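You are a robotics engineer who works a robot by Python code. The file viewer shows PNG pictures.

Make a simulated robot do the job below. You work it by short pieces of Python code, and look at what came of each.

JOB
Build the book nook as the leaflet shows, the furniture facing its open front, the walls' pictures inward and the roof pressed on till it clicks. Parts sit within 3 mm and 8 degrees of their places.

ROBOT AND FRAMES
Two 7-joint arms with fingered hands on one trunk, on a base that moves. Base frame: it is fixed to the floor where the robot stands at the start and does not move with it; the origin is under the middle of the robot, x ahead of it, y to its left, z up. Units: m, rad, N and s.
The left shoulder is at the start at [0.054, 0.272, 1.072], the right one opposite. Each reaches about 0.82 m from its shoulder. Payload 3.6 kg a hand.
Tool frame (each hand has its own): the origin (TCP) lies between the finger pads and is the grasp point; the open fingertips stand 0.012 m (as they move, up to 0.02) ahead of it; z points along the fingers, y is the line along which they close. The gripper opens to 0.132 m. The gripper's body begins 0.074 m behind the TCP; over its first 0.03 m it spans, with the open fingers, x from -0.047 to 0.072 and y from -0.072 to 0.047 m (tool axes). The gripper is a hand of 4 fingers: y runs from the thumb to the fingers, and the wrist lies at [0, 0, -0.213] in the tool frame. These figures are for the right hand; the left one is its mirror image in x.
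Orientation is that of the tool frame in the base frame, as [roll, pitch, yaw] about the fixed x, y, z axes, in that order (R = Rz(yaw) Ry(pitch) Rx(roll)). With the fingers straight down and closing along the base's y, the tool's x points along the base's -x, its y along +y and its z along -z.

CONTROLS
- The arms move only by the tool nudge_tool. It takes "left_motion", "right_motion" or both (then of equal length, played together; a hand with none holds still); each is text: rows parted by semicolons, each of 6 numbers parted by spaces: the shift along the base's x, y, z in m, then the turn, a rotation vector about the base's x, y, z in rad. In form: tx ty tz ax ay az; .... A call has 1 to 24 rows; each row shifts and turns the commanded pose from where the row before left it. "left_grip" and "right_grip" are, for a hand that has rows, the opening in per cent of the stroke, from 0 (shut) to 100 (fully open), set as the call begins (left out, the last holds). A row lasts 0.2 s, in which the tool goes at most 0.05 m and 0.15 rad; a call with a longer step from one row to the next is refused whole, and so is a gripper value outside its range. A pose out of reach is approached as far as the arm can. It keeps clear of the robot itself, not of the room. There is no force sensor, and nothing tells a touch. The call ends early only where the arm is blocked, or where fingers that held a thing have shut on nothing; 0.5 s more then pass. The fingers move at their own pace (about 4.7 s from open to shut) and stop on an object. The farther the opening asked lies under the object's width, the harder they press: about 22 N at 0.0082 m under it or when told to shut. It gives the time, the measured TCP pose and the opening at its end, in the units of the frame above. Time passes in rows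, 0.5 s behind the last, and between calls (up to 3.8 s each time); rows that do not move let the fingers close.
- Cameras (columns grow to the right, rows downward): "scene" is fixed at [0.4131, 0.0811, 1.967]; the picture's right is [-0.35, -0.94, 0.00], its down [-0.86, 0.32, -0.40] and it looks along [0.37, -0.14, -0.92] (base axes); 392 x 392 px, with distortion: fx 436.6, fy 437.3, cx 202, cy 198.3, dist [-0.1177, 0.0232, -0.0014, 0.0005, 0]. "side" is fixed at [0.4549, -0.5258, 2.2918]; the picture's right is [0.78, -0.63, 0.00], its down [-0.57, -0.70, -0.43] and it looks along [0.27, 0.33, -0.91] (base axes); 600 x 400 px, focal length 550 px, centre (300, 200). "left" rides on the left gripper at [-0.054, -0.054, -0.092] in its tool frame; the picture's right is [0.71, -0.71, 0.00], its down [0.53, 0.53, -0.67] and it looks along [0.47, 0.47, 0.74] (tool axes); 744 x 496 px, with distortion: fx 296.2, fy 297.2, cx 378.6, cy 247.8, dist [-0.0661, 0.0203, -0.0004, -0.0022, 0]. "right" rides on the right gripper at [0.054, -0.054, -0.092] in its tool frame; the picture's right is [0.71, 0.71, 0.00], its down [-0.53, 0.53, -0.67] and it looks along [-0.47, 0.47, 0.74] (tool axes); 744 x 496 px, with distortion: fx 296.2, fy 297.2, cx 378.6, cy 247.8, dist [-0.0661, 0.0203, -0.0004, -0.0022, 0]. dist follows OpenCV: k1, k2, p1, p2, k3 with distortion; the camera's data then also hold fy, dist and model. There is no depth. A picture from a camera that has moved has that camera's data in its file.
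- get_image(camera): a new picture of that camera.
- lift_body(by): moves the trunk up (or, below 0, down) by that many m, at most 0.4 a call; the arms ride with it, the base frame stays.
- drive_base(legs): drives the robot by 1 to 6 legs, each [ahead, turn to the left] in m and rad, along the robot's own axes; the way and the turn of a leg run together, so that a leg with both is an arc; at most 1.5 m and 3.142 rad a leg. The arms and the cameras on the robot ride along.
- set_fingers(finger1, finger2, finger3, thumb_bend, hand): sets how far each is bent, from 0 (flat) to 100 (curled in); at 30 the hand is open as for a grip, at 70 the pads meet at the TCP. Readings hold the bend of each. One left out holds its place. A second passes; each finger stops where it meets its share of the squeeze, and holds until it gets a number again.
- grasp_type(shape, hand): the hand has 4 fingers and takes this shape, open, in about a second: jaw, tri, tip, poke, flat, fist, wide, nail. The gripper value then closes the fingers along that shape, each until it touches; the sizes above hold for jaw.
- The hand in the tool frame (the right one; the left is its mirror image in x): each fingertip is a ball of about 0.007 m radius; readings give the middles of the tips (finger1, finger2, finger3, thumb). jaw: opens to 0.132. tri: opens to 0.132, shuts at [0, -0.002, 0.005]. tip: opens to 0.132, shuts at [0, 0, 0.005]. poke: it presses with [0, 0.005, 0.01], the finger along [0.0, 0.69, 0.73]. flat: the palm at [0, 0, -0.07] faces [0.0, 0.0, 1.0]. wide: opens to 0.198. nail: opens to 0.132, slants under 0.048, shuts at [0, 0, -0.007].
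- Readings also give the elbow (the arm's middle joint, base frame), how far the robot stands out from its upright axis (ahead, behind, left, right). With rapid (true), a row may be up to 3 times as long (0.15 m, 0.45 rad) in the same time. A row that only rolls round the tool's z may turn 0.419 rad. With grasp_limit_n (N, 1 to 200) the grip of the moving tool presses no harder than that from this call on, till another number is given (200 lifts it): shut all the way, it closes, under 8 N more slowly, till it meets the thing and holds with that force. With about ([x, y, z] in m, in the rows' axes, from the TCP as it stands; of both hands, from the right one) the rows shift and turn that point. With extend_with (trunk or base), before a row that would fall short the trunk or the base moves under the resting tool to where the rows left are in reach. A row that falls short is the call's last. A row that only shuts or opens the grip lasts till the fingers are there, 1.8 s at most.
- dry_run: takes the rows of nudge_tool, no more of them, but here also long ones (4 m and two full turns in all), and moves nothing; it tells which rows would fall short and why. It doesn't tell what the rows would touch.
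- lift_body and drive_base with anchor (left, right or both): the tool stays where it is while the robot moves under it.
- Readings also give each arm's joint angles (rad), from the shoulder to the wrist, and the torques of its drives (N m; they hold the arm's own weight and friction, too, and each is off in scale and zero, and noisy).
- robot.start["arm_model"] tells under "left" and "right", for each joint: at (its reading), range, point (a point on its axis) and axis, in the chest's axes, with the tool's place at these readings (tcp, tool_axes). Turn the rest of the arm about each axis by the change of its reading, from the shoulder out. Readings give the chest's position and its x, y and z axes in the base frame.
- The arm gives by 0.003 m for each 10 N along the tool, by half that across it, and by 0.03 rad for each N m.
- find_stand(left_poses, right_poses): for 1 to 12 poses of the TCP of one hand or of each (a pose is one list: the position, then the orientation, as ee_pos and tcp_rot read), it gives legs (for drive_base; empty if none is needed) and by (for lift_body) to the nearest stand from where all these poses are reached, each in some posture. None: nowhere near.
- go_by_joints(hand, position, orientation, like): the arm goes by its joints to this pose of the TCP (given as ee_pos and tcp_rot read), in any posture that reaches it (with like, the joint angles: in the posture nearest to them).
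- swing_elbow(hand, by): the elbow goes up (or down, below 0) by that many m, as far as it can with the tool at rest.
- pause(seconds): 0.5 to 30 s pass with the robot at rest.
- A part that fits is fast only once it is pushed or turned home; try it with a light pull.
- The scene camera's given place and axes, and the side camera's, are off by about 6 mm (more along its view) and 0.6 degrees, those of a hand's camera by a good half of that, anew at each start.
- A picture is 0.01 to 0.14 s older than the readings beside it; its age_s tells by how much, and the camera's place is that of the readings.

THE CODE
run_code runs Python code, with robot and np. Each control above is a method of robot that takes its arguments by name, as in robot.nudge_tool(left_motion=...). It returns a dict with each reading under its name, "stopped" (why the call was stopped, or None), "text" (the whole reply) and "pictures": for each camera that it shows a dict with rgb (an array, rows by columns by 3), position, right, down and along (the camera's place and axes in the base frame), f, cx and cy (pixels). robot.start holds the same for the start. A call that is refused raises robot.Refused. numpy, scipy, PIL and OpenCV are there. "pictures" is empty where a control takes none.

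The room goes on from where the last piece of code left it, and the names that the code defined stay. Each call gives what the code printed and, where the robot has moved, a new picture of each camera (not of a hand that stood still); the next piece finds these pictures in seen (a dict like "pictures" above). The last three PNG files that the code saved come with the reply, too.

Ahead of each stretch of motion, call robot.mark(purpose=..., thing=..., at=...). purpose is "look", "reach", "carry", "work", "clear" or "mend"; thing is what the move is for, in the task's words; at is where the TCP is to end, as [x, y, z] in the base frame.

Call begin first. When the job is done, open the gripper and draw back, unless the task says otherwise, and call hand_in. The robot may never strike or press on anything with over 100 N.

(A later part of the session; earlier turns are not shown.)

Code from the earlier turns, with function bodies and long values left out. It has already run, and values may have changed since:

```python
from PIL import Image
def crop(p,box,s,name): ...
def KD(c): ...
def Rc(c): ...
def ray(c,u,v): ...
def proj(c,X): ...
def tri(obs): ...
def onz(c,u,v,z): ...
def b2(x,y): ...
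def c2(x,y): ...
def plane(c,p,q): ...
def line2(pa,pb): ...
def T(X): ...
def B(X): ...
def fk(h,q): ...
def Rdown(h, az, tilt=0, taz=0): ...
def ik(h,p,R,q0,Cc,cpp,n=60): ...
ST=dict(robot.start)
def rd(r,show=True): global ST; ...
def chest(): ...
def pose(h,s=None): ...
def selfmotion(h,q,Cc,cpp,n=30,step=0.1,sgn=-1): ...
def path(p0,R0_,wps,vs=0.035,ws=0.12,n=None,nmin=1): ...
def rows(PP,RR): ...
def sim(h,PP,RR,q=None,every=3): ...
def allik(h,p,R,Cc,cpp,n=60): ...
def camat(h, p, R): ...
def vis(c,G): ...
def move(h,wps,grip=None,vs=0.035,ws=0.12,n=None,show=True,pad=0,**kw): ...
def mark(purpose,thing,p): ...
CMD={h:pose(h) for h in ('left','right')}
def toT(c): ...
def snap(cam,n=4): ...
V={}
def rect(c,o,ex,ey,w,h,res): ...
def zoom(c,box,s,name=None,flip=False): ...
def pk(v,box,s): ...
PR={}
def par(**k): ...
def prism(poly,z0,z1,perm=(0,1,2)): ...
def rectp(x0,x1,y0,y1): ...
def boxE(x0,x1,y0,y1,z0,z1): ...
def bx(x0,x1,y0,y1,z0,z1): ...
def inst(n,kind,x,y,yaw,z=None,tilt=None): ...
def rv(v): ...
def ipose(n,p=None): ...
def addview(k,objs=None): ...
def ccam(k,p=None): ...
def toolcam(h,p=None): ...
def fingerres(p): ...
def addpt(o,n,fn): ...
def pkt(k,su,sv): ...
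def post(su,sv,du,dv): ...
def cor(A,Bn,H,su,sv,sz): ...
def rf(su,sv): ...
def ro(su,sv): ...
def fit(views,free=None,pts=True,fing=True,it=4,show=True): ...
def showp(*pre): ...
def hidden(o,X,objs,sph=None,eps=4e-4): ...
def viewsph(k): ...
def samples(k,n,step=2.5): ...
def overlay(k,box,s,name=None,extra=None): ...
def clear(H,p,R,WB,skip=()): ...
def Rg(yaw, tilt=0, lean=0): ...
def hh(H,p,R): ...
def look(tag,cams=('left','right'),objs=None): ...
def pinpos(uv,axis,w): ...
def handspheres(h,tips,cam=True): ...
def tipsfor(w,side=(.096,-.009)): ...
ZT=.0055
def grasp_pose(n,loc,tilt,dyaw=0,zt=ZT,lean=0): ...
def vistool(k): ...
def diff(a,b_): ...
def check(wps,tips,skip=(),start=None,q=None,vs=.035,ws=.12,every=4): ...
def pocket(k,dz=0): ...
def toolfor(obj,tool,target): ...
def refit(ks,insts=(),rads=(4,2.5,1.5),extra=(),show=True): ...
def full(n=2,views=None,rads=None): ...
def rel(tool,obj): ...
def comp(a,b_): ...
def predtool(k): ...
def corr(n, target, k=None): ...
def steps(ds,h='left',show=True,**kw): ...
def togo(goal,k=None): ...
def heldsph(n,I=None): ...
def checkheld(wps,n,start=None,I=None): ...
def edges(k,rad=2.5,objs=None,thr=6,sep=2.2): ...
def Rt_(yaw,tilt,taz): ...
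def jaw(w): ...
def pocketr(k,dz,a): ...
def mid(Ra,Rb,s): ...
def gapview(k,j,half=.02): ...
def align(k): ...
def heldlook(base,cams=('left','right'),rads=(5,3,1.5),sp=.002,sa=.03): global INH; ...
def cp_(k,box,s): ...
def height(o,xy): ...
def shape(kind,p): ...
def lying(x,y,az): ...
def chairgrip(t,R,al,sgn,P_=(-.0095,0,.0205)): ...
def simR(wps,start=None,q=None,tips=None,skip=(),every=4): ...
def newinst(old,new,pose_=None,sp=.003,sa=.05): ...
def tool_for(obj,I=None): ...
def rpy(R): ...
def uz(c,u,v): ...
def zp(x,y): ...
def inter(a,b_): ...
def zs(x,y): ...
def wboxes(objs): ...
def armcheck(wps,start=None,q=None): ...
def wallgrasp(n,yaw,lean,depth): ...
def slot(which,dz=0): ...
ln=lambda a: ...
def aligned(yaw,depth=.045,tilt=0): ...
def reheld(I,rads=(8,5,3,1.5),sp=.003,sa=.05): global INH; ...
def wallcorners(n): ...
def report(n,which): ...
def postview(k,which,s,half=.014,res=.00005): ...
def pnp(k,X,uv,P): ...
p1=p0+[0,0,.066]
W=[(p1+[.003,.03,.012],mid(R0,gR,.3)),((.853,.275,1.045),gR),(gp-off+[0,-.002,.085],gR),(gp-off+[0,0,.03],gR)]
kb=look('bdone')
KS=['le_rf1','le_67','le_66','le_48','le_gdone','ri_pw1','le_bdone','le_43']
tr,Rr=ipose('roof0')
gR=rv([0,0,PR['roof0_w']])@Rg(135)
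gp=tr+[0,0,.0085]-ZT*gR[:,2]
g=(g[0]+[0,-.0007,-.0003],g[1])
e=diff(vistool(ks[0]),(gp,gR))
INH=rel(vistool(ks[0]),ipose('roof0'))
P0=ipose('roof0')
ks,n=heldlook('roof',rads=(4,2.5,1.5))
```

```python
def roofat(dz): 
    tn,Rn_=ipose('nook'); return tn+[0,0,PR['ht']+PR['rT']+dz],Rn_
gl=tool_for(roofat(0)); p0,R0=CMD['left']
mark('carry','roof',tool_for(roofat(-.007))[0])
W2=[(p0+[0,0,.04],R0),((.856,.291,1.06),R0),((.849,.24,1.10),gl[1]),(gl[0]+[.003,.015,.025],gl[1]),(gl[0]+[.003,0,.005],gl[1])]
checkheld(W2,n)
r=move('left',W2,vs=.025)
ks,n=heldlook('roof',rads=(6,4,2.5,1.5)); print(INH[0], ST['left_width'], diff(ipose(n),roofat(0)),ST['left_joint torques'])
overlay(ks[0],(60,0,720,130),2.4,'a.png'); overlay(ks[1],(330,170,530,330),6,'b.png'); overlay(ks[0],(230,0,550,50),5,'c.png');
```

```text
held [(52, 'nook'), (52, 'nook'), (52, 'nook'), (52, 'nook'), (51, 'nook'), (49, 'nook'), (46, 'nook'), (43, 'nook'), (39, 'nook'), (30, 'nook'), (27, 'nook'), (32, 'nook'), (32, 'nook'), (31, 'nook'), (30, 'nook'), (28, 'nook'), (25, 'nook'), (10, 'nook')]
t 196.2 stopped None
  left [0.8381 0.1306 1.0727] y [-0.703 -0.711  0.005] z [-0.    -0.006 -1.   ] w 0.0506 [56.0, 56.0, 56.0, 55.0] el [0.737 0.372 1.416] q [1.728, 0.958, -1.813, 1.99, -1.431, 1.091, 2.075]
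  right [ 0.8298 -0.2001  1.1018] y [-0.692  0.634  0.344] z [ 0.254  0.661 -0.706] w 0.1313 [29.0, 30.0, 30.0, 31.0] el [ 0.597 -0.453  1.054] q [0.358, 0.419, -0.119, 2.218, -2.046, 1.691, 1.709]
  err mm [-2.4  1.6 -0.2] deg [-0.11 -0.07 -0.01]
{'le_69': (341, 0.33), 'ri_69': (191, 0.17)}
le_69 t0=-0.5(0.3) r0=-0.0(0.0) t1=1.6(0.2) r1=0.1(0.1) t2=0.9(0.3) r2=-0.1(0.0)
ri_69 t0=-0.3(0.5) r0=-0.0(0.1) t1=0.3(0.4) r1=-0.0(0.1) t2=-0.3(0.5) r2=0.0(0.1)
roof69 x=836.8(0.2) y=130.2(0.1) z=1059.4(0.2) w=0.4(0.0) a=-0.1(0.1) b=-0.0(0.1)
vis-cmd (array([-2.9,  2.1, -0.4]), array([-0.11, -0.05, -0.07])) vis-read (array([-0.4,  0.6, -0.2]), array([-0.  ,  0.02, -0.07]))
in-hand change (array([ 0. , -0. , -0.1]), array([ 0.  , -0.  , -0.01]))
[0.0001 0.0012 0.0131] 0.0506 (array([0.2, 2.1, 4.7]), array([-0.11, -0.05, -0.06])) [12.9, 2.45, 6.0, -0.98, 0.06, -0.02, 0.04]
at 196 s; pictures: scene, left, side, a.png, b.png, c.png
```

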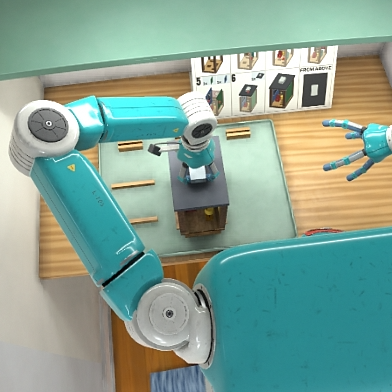

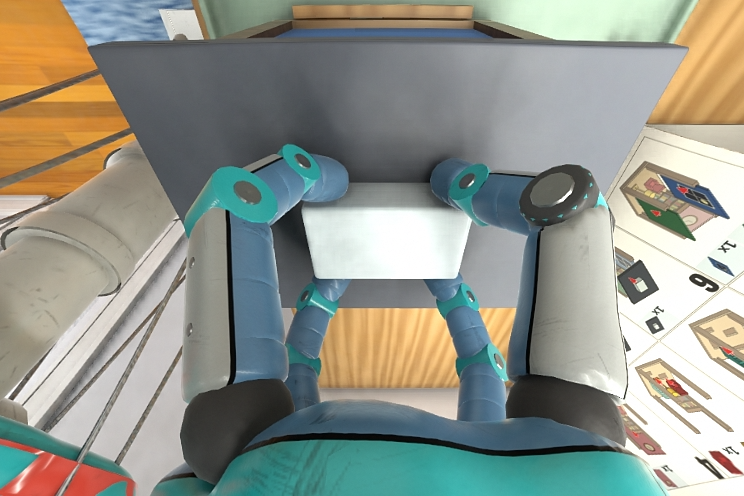

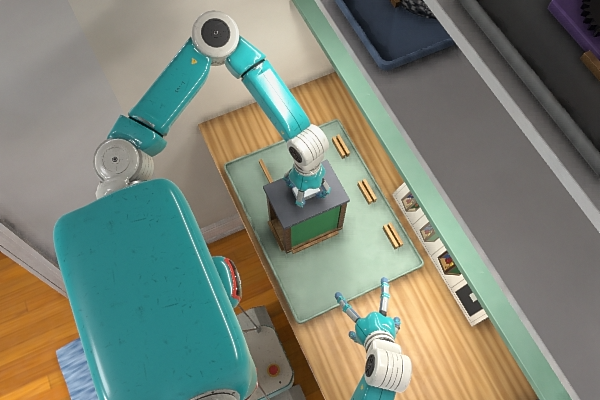

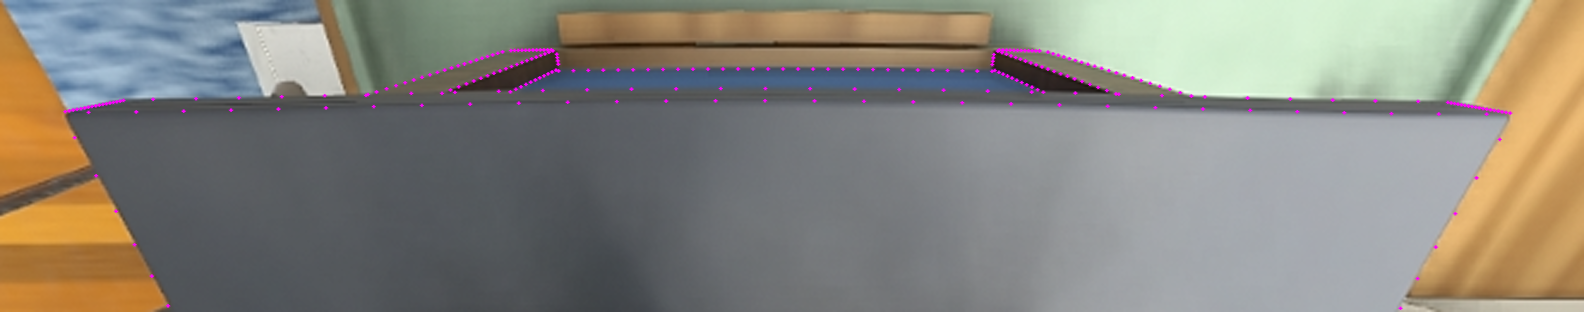

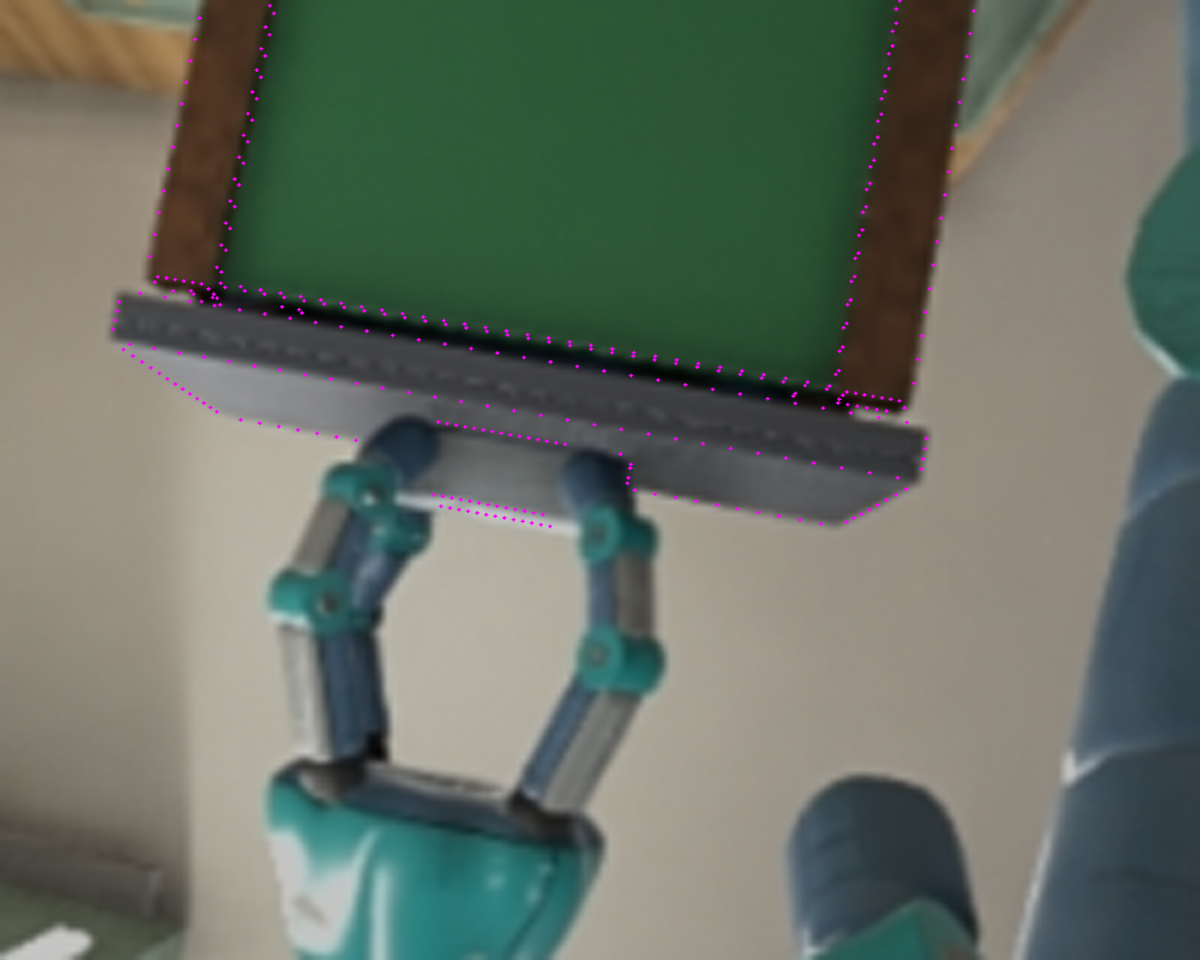

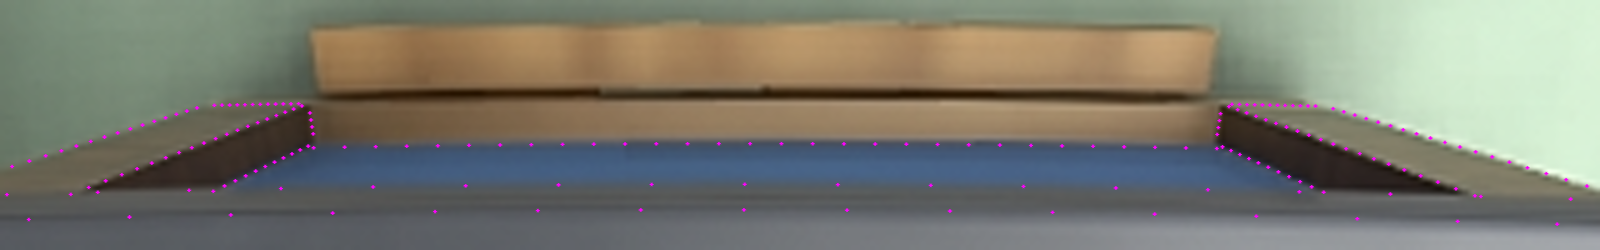

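```python
tb,Rb_=slot('blue',.0003); newinst('blueF','blueF',(tb+[0,.0005,0],Rb_),.0005,.003)
refit(ks,[n,'blueF'],(2,1.5)); e=diff(ipose(n),roofat(0)); print(e); INH=rel(vistool(ks[0]),ipose(n))
dv=-e[0][1]*.7e-3
r=steps([[0,dv*.5,-.001],[0,dv*.5,-.001],[0,0,-.001]])
ks,n=heldlook('roof',rads=(3,2,1.5),sp=.001,sa=.01); print(diff(ipose(n),roofat(0)))
overlay(ks[1],(330,170,530,280),7,'b.png'); overlay(ks[0],(230,0,550,50),5,'c.png');
```

```text
{'le_69': (334, 0.21), 'ri_69': (192, 0.16)}
le_69 t0=-0.5(0.3) r0=0.1(0.0) t1=1.3(0.2) r1=0.1(0.1) t2=0.8(0.3) r2=-0.1(0.0)
ri_69 t0=-0.3(0.5) r0=-0.0(0.1) t1=0.5(0.4) r1=-0.0(0.1) t2=-0.5(0.5) r2=0.0(0.1)
roof69 x=836.9(0.2) y=130.0(0.1) z=1059.2(0.2) w=0.4(0.0) a=-0.1(0.1) b=-0.0(0.1)
blueF x=836.3(0.5) y=179.5(0.1) z=883.3(0.5) w=90.5(0.1) a=-0.0(0.2) b=0.0(0.2)
vis-cmd (array([-2.8,  2. , -0.6]), array([-0.03, -0.05, -0.07])) vis-read (array([-0.4,  0.4, -0.4]), array([ 0.09,  0.02, -0.07]))
(array([0.2, 2. , 4.5]), array([-0.09, -0.05, -0.06]))
t 197.1 None [0.8372 0.1282 1.0707] err (array([-3.3,  0.6,  0.8]), array([-0.11, -0.07, -0.01])) w 0.0506 [56.0, 56.0, 56.0, 55.0] tq [12.57, 1.17, 5.89, -1.31, 0.05, -0.04, 0.13]
{'le_70': (340, 0.22), 'ri_70': (168, 0.14)}
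le_70 t0=-0.4(0.3) r0=0.1(0.0) t1=2.0(0.2) r1=0.0(0.1) t2=-0.1(0.3) r2=-0.1(0.0)
ri_70 t0=-0.3(0.5) r0=-0.0(0.1) t1=0.5(0.4) r1=-0.0(0.1) t2=-0.4(0.5) r2=0.0(0.1)
roof70 x=836.3(0.2) y=127.8(0.1) z=1057.3(0.2) w=0.3(0.0) a=-0.1(0.1) b=-0.0(0.1)
vis-cmd (array([-3.3,  1.2,  0.5]), array([-0.08, -0.03, -0.08])) vis-read (array([-0.1,  0.6, -0.3]), array([ 0.04,  0.04, -0.07]))
in-hand change (array([-0.,  0.,  0.]), array([ 0.05, -0.04, -0.  ]))
(array([-0.3, -0.2,  2.6]), array([-0.08, -0.04, -0.07]))
at 197 s; pictures: scene, side, b.png, c.png
```

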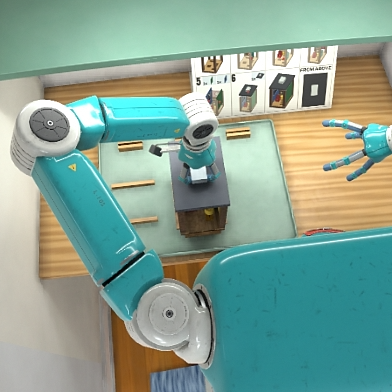

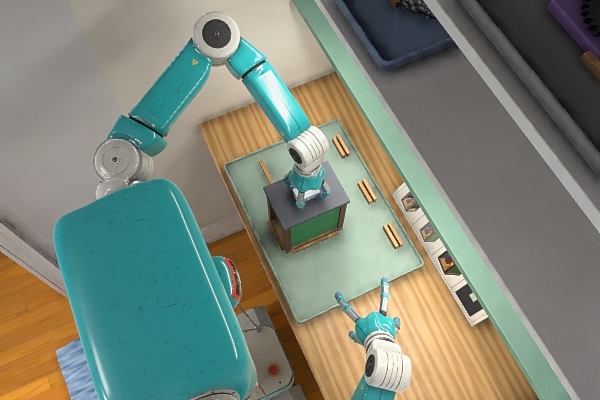

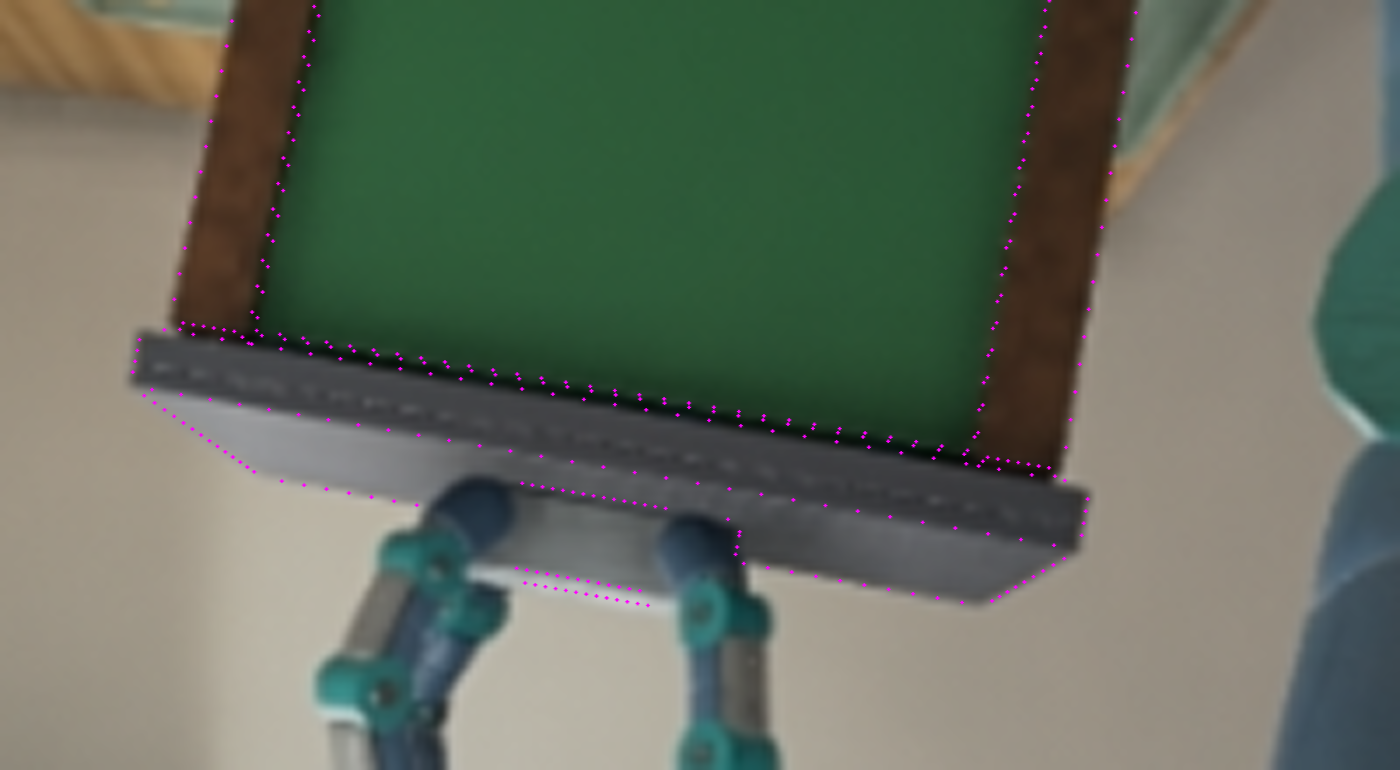

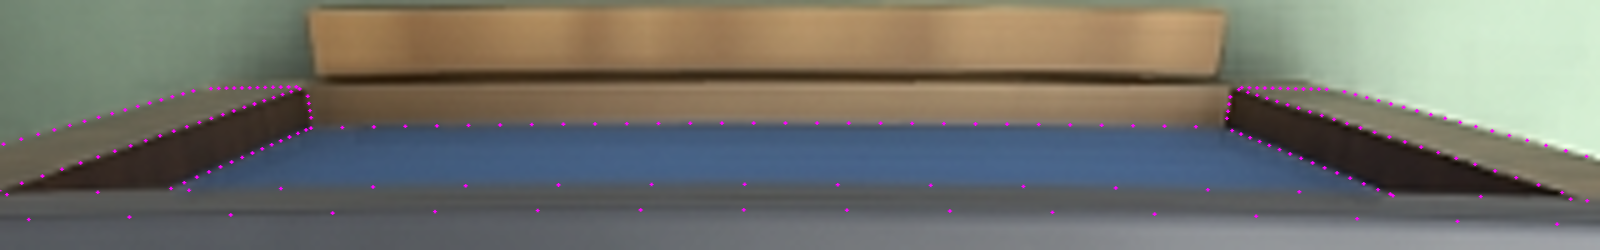

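```python
TQ0=np.array([12.6,1.5,5.9,-1.2,.05,-.03,.1])
def fz():
    Cc,cpp=chest(); pp,RR_,ps,ax=fk('left',np.array(ST['left_joint angles'])); Jz=(np.cross(ax,pp-ps)@Cc.T)[:,2]
    d=np.array(ST['left_joint torques'])-TQ0; return round(float(-(d[:4]@Jz[:4])/(Jz[:4]@Jz[:4])),1)
r=steps([[.0001,0,-.0012]]+[[0,0,-.0012]]*5)
ks,n=heldlook('roof',rads=(3,2,1.5),sp=.001,sa=.01); print(diff(ipose(n),roofat(0)),'push N',fz())
overlay(ks[1],(330,170,530,280),7,'b.png');
```

```text
t 198.5 None [0.8371 0.1277 1.0643] err (array([-3.5,  0.2,  1.6]), array([-0.07, -0.11, -0.01])) w 0.0508 [56.0, 56.0, 56.0, 55.0] tq [12.91, 1.32, 6.12, -1.19, 0.16, -0.27, 0.11]
{'le_71': (334, 0.21), 'ri_71': (208, 0.22)}
le_71 t0=-0.6(0.3) r0=0.1(0.0) t1=2.1(0.2) r1=0.1(0.1) t2=0.1(0.3) r2=-0.1(0.0)
ri_71 t0=-0.3(0.5) r0=0.0(0.1) t1=0.6(0.4) r1=-0.0(0.1) t2=-0.5(0.5) r2=0.1(0.1)
roof71 x=836.7(0.2) y=127.4(0.1) z=1050.7(0.2) w=0.4(0.0) a=0.2(0.1) b=-0.1(0.1)
vis-cmd (array([-3.1,  0.6,  1.1]), array([ 0.03, -0.05, -0.09])) vis-read (array([ 0.3,  0.5, -0.5]), array([ 0.1 ,  0.06, -0.08]))
in-hand change (array([-0.1, -0.1, -0. ]), array([ 0.14, -0.09, -0.07]))
(array([ 0. , -0.6, -4. ]), array([ 0.19, -0.09, -0.  ])) push N -0.7
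at 199 s; pictures: scene, left, side, b.png
```

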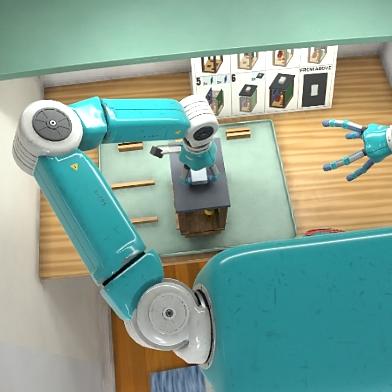

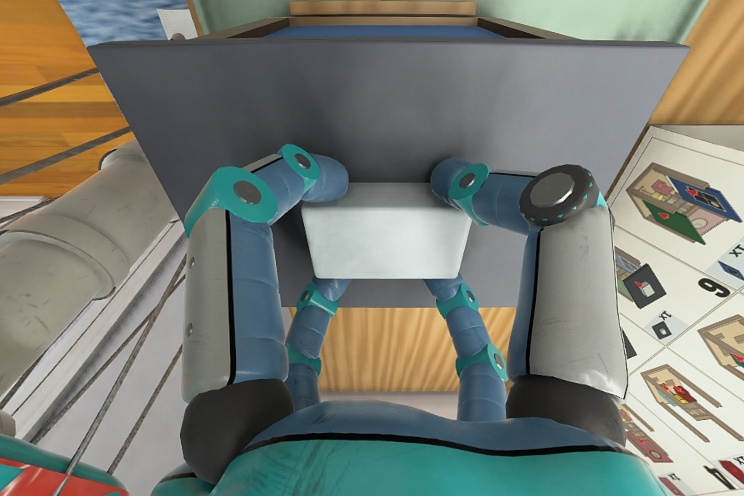

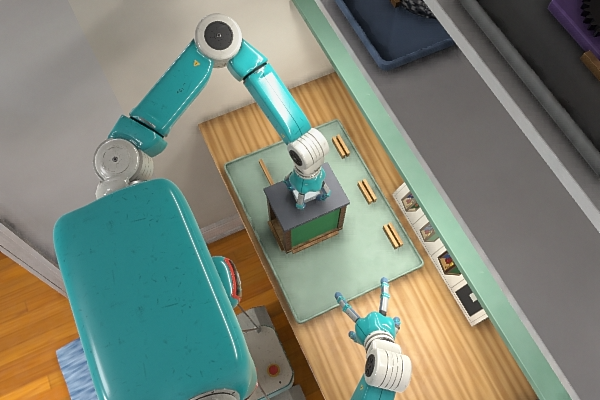

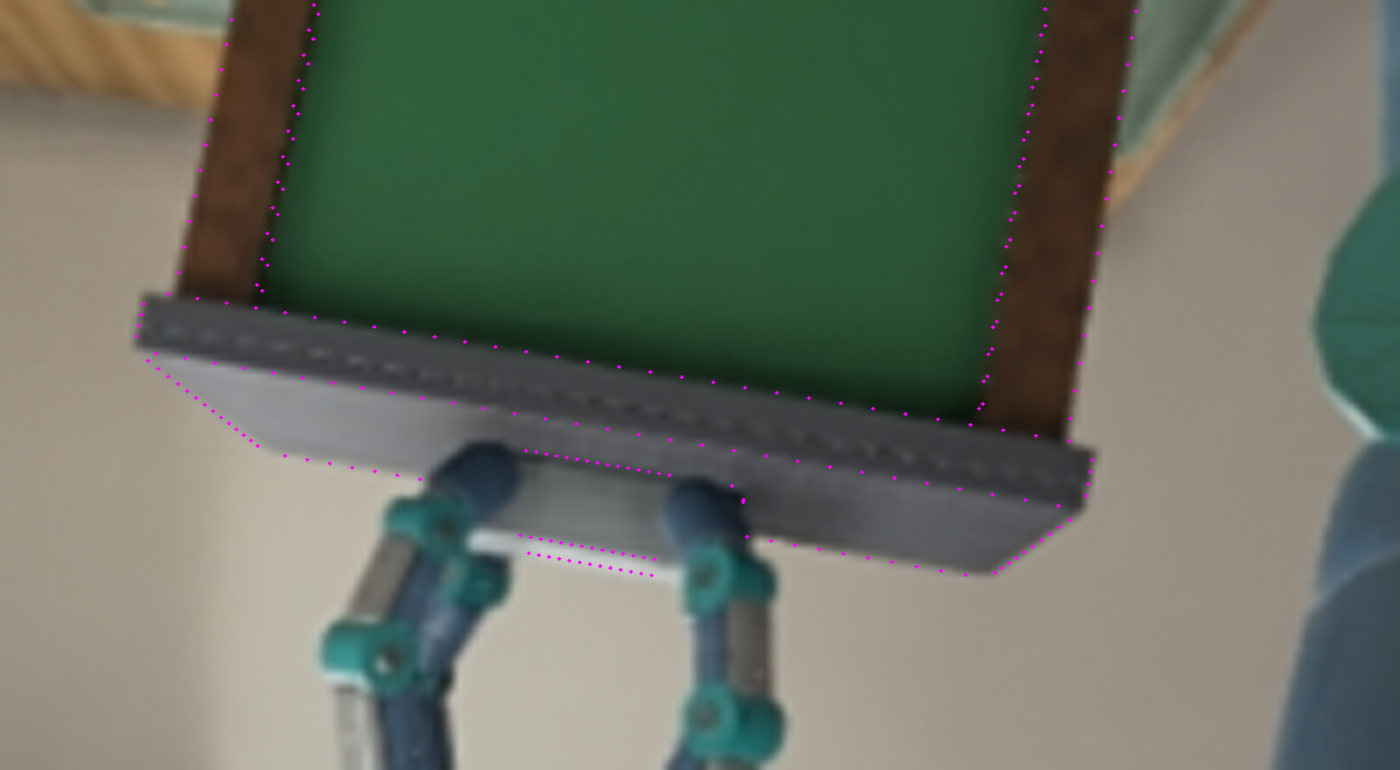

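```python
mark('work','roof',tool_for(roofat(-.006))[0])
r=steps([[0,.0002,-.0012],[0,.0002,-.0012]]+[[0,0,-.0013]]*5)
ks,n=heldlook('roof',rads=(4,2.5,1.5),sp=.002,sa=.02); print(diff(ipose(n),roofat(0)),'push N',fz(),ST['left_fingertips'])
overlay(ks[1],(330,170,530,280),7,'b.png');
```

```text
t 200.1 None [0.8377 0.1276 1.0621] err (array([-2.9, -0.4,  8.3]), array([-0.15, -0.19, -0.01])) w 0.0509 [56.0, 56.0, 56.0, 55.0] tq [7.88, -0.74, 2.73, -0.86, -0.02, -0.72, 0.09]
{'le_72': (328, 0.25), 'ri_72': (214, 0.17)}
le_72 t0=-0.1(0.3) r0=-0.1(0.0) t1=1.1(0.2) r1=0.0(0.1) t2=-0.8(0.3) r2=0.0(0.0)
ri_72 t0=0.1(0.5) r0=0.0(0.1) t1=-0.5(0.4) r1=-0.0(0.1) t2=0.4(0.5) r2=0.0(0.1)
roof72 x=836.7(0.2) y=127.9(0.1) z=1048.0(0.2) w=0.4(0.0) a=0.0(0.1) b=-0.0(0.1)
vis-cmd (array([-3.1,  0.7,  6.8]), array([-0.01, -0.21, -0.08])) vis-read (array([-0.2,  1.1, -1.5]), array([ 0.14, -0.02, -0.08]))
in-hand change (array([-0.1,  0. , -0.4]), array([-0.26, -0.09,  0.01]))
(array([ 0. , -0.2, -6.7]), array([ 0.03, -0.01, -0.01])) push N 12.9 [[-0.0317, -0.0003, 0.0045], [0.0002, 0.0306, 0.0035], [0.0301, 0.0001, 0.0043], [-0.0003, -0.0302, 0.0051]]
at 200 s; pictures: scene, left, side, b.png
```

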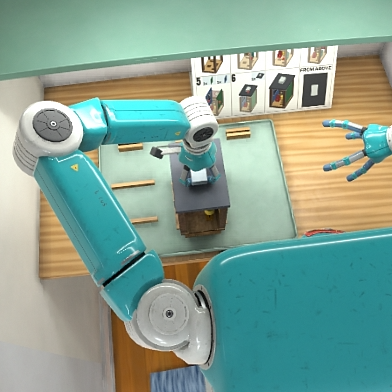

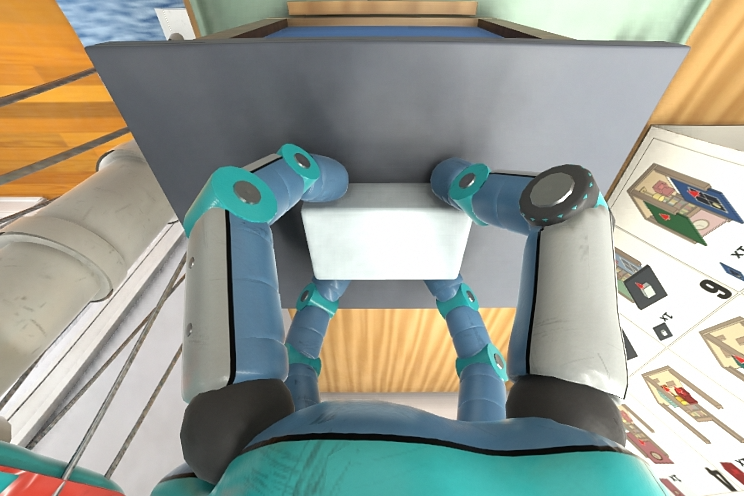

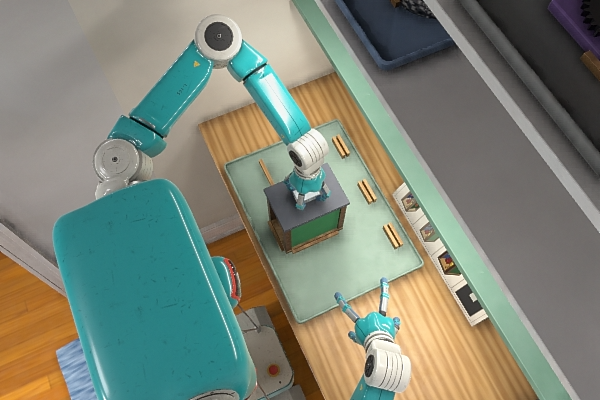

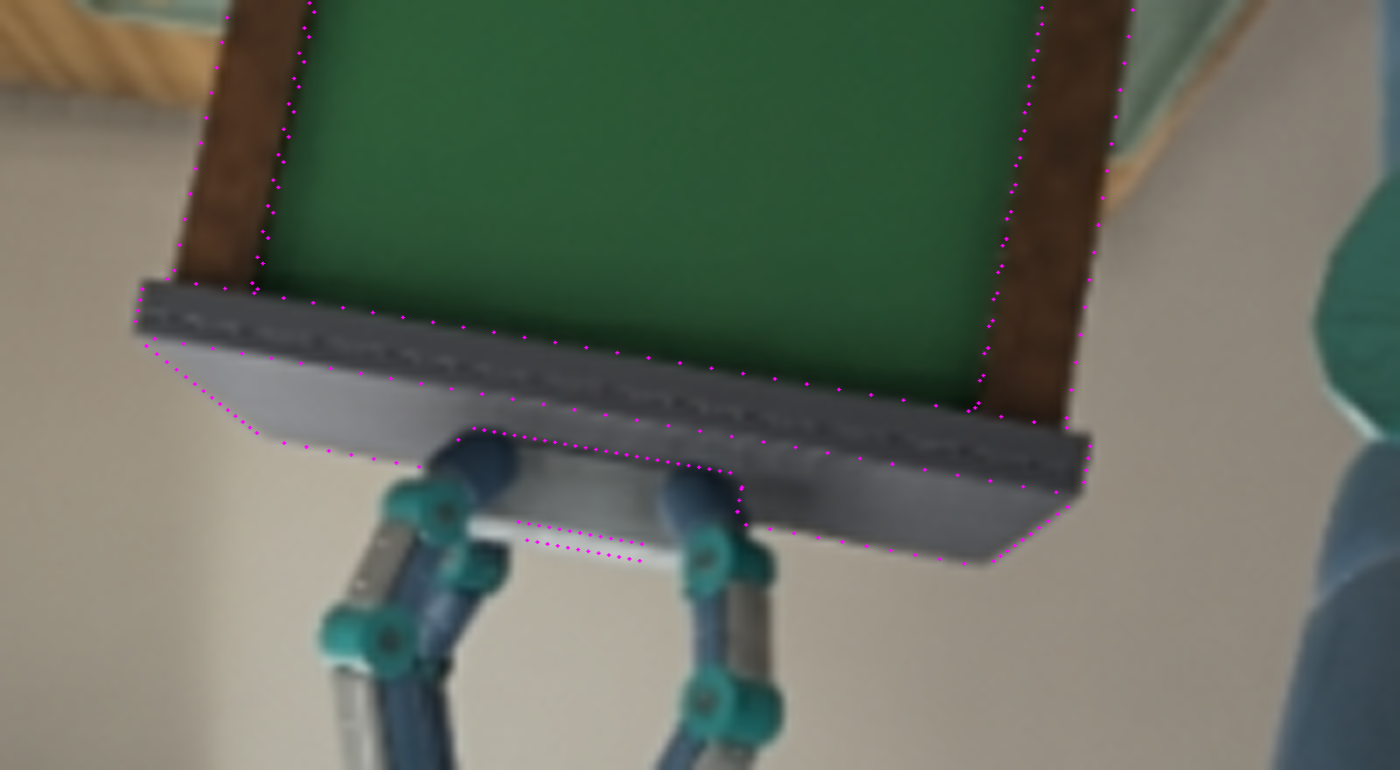

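```python
r=steps([[0,0,-.0015]]*4)
ks,n=heldlook('roof',rads=(4,2.5,1.5),sp=.002,sa=.02); print(diff(ipose(n),roofat(0)),'push N',fz(),ST['left_fingertips'])
overlay(ks[1],(330,170,530,280),7,'b.png');
```

```text
t 201.1 None [0.8376 0.1275 1.062 ] err (array([-3. , -0.5, 14.2]), array([-0.02, -0.4 , -0.12])) w 0.051 [56.0, 56.0, 56.0, 55.0] tq [3.87, -2.15, 0.09, -0.64, -0.19, -0.9, 0.07]
{'le_73': (330, 0.24), 'ri_73': (214, 0.19)}
le_73 t0=-0.6(0.3) r0=0.1(0.0) t1=2.5(0.2) r1=0.1(0.1) t2=0.5(0.3) r2=0.0(0.0)
ri_73 t0=-0.4(0.5) r0=0.1(0.1) t1=0.7(0.4) r1=-0.0(0.1) t2=0.1(0.5) r2=0.1(0.1)
roof73 x=836.8(0.2) y=127.9(0.1) z=1048.0(0.2) w=0.4(0.0) a=0.0(0.1) b=0.0(0.1)
vis-cmd (array([-3. ,  0.7, 12.7]), array([-0.06, -0.36, -0.12])) vis-read (array([-0.1,  1.3, -1.5]), array([-0.03,  0.04,  0.  ]))
in-hand change (array([ 0. , -0. , -0.2]), array([-0.08, -0.16, -0.02]))
(array([ 0.2, -0.1, -6.7]), array([ 0.04,  0.01, -0.03])) push N 23.4 [[-0.0317, -0.0003, 0.0045], [0.0002, 0.0306, 0.0035], [0.0301, 0.0001, 0.0043], [0.0001, -0.0313, 0.0048]]
at 201 s; pictures: scene, side, b.png
```

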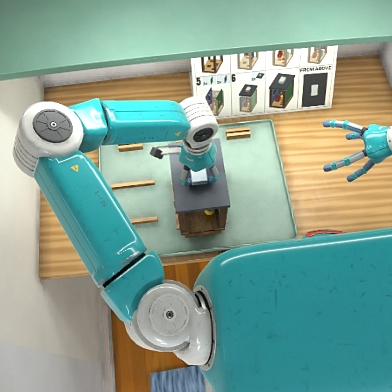

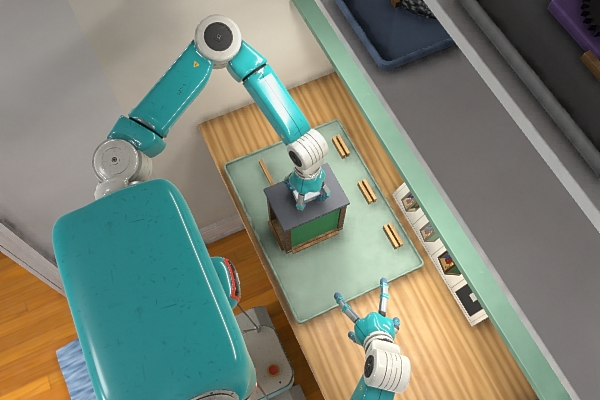

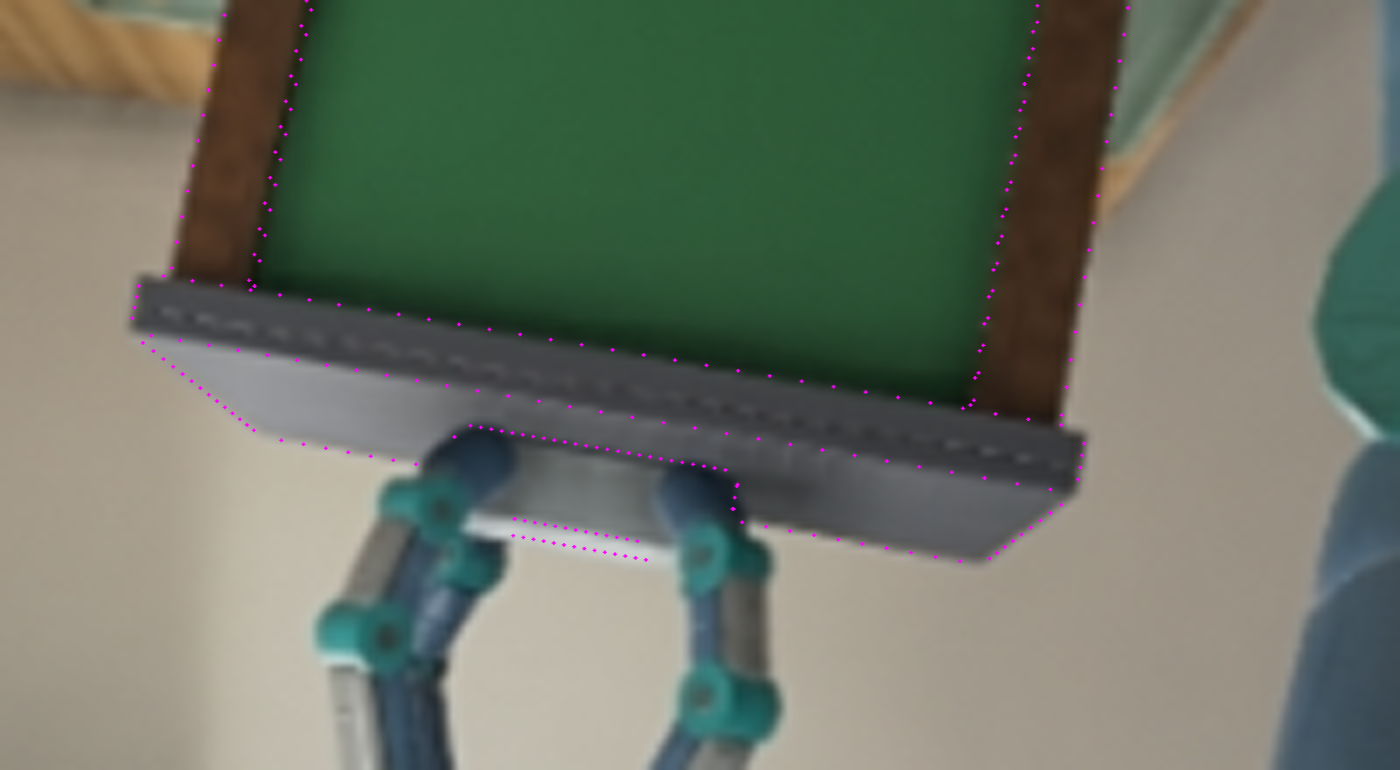

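```python
r=steps([[0,0,.004],[0,0,.004],[0,0,.003],[0,0,.002],[0,0,.0012],[0,0,.001]])
ks,n=heldlook('roof',rads=(4,2.5,1.5),sp=.002,sa=.02); print(diff(ipose(n),roofat(0)),'push N',fz())
overlay(ks[1],(330,80,530,280),6,'b.png');
```

```text
t 202.6 None [0.8382 0.1286 1.0615] err (array([-2.3,  0.6, -1.5]), array([-0.03,  0.01, -0.06])) w 0.0506 [56.0, 56.0, 56.0, 55.0] tq [14.6, 3.19, 6.68, -1.8, -0.14, 0.16, 0.07]
{'le_74': (327, 0.22), 'ri_74': (213, 0.21)}
le_74 t0=0.1(0.3) r0=0.1(0.0) t1=1.4(0.2) r1=-0.0(0.1) t2=0.2(0.3) r2=-0.1(0.0)
ri_74 t0=-0.1(0.5) r0=0.0(0.1) t1=0.5(0.4) r1=-0.0(0.1) t2=-0.2(0.5) r2=0.0(0.1)
roof74 x=836.9(0.2) y=127.9(0.1) z=1048.2(0.2) w=0.4(0.0) a=-0.0(0.1) b=0.1(0.1)
vis-cmd (array([-2.8,  0.8, -1.6]), array([ 0.08,  0.07, -0.08])) vis-read (array([-0.5,  0.2, -0.1]), array([ 0.11,  0.05, -0.02]))
in-hand change (array([0. , 0.1, 0.8]), array([0.12, 0.37, 0.02]))
(array([ 0.2, -0.1, -6.5]), array([-0.  ,  0.08, -0.01])) push N -5.3
at 203 s; pictures: scene, side, b.png
```

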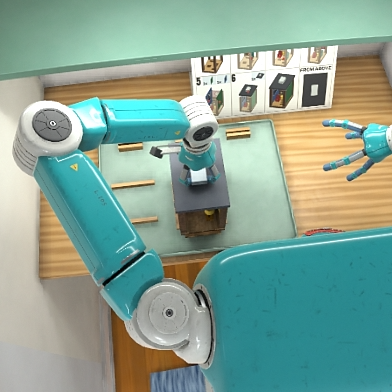

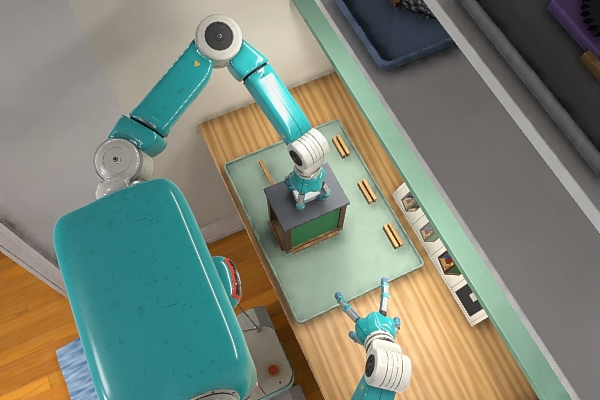

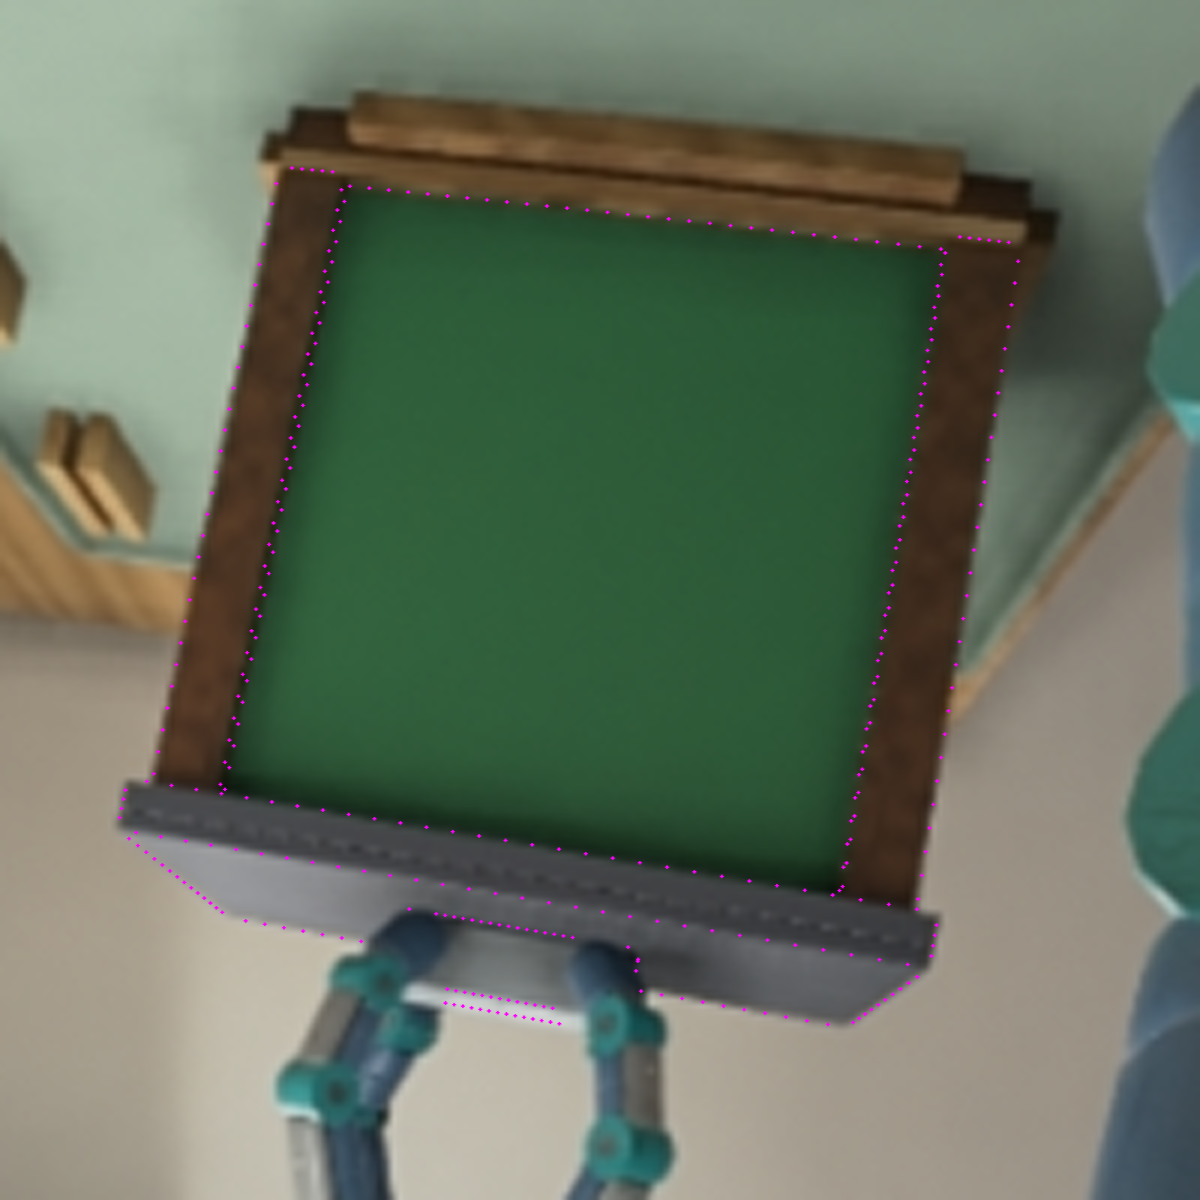

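```python
kprev=ks
r=steps([[0,0,.001],[0,0,.001]])
ks,n=heldlook('roof',rads=(4,2.5,1.5),sp=.002,sa=.02); print(diff(ipose(n),roofat(0)),'push N',fz())
overlay(ks[1],(330,80,530,280),6,'b.png')
Image.fromarray(np.vstack([zoom(V[k],(360,85,520,130),9) for k in ('ri_71',kprev[1],ks[1])])).save('a.png')
```

```text
t 203.3 None [0.8393 0.1296 1.0623] err (array([-1.3,  1.6, -2.7]), array([-0.03,  0.01, -0.06])) w 0.0503 [56.0, 56.0, 56.0, 55.0] tq [15.83, 2.56, 7.92, -1.36, 0.15, 0.09, 0.05]
{'le_75': (322, 0.28), 'ri_75': (204, 0.3)}
le_75 t0=-0.4(0.3) r0=0.1(0.0) t1=0.5(0.2) r1=-0.0(0.1) t2=-0.6(0.3) r2=-0.0(0.0)
ri_75 t0=-0.2(0.5) r0=-0.1(0.1) t1=-0.3(0.4) r1=-0.1(0.1) t2=-1.3(0.5) r2=0.1(0.1)
roof75 x=837.5(0.2) y=128.2(0.1) z=1048.4(0.2) w=0.4(0.0) a=-0.1(0.1) b=0.3(0.1)
vis-cmd (array([-2.3,  1. , -3.3]), array([ 0.13,  0.02, -0.12])) vis-read (array([-1. , -0.6, -0.5]), array([ 0.16,  0.01, -0.06]))
in-hand change (array([ 0. , -0. ,  0.2]), array([-0.3 , -0.11, -0.01]))
(array([ 0.8,  0.1, -6.3]), array([-0.09,  0.33, -0.04])) push N -8.4
at 203 s; pictures: scene, side, b.png, a.png
```

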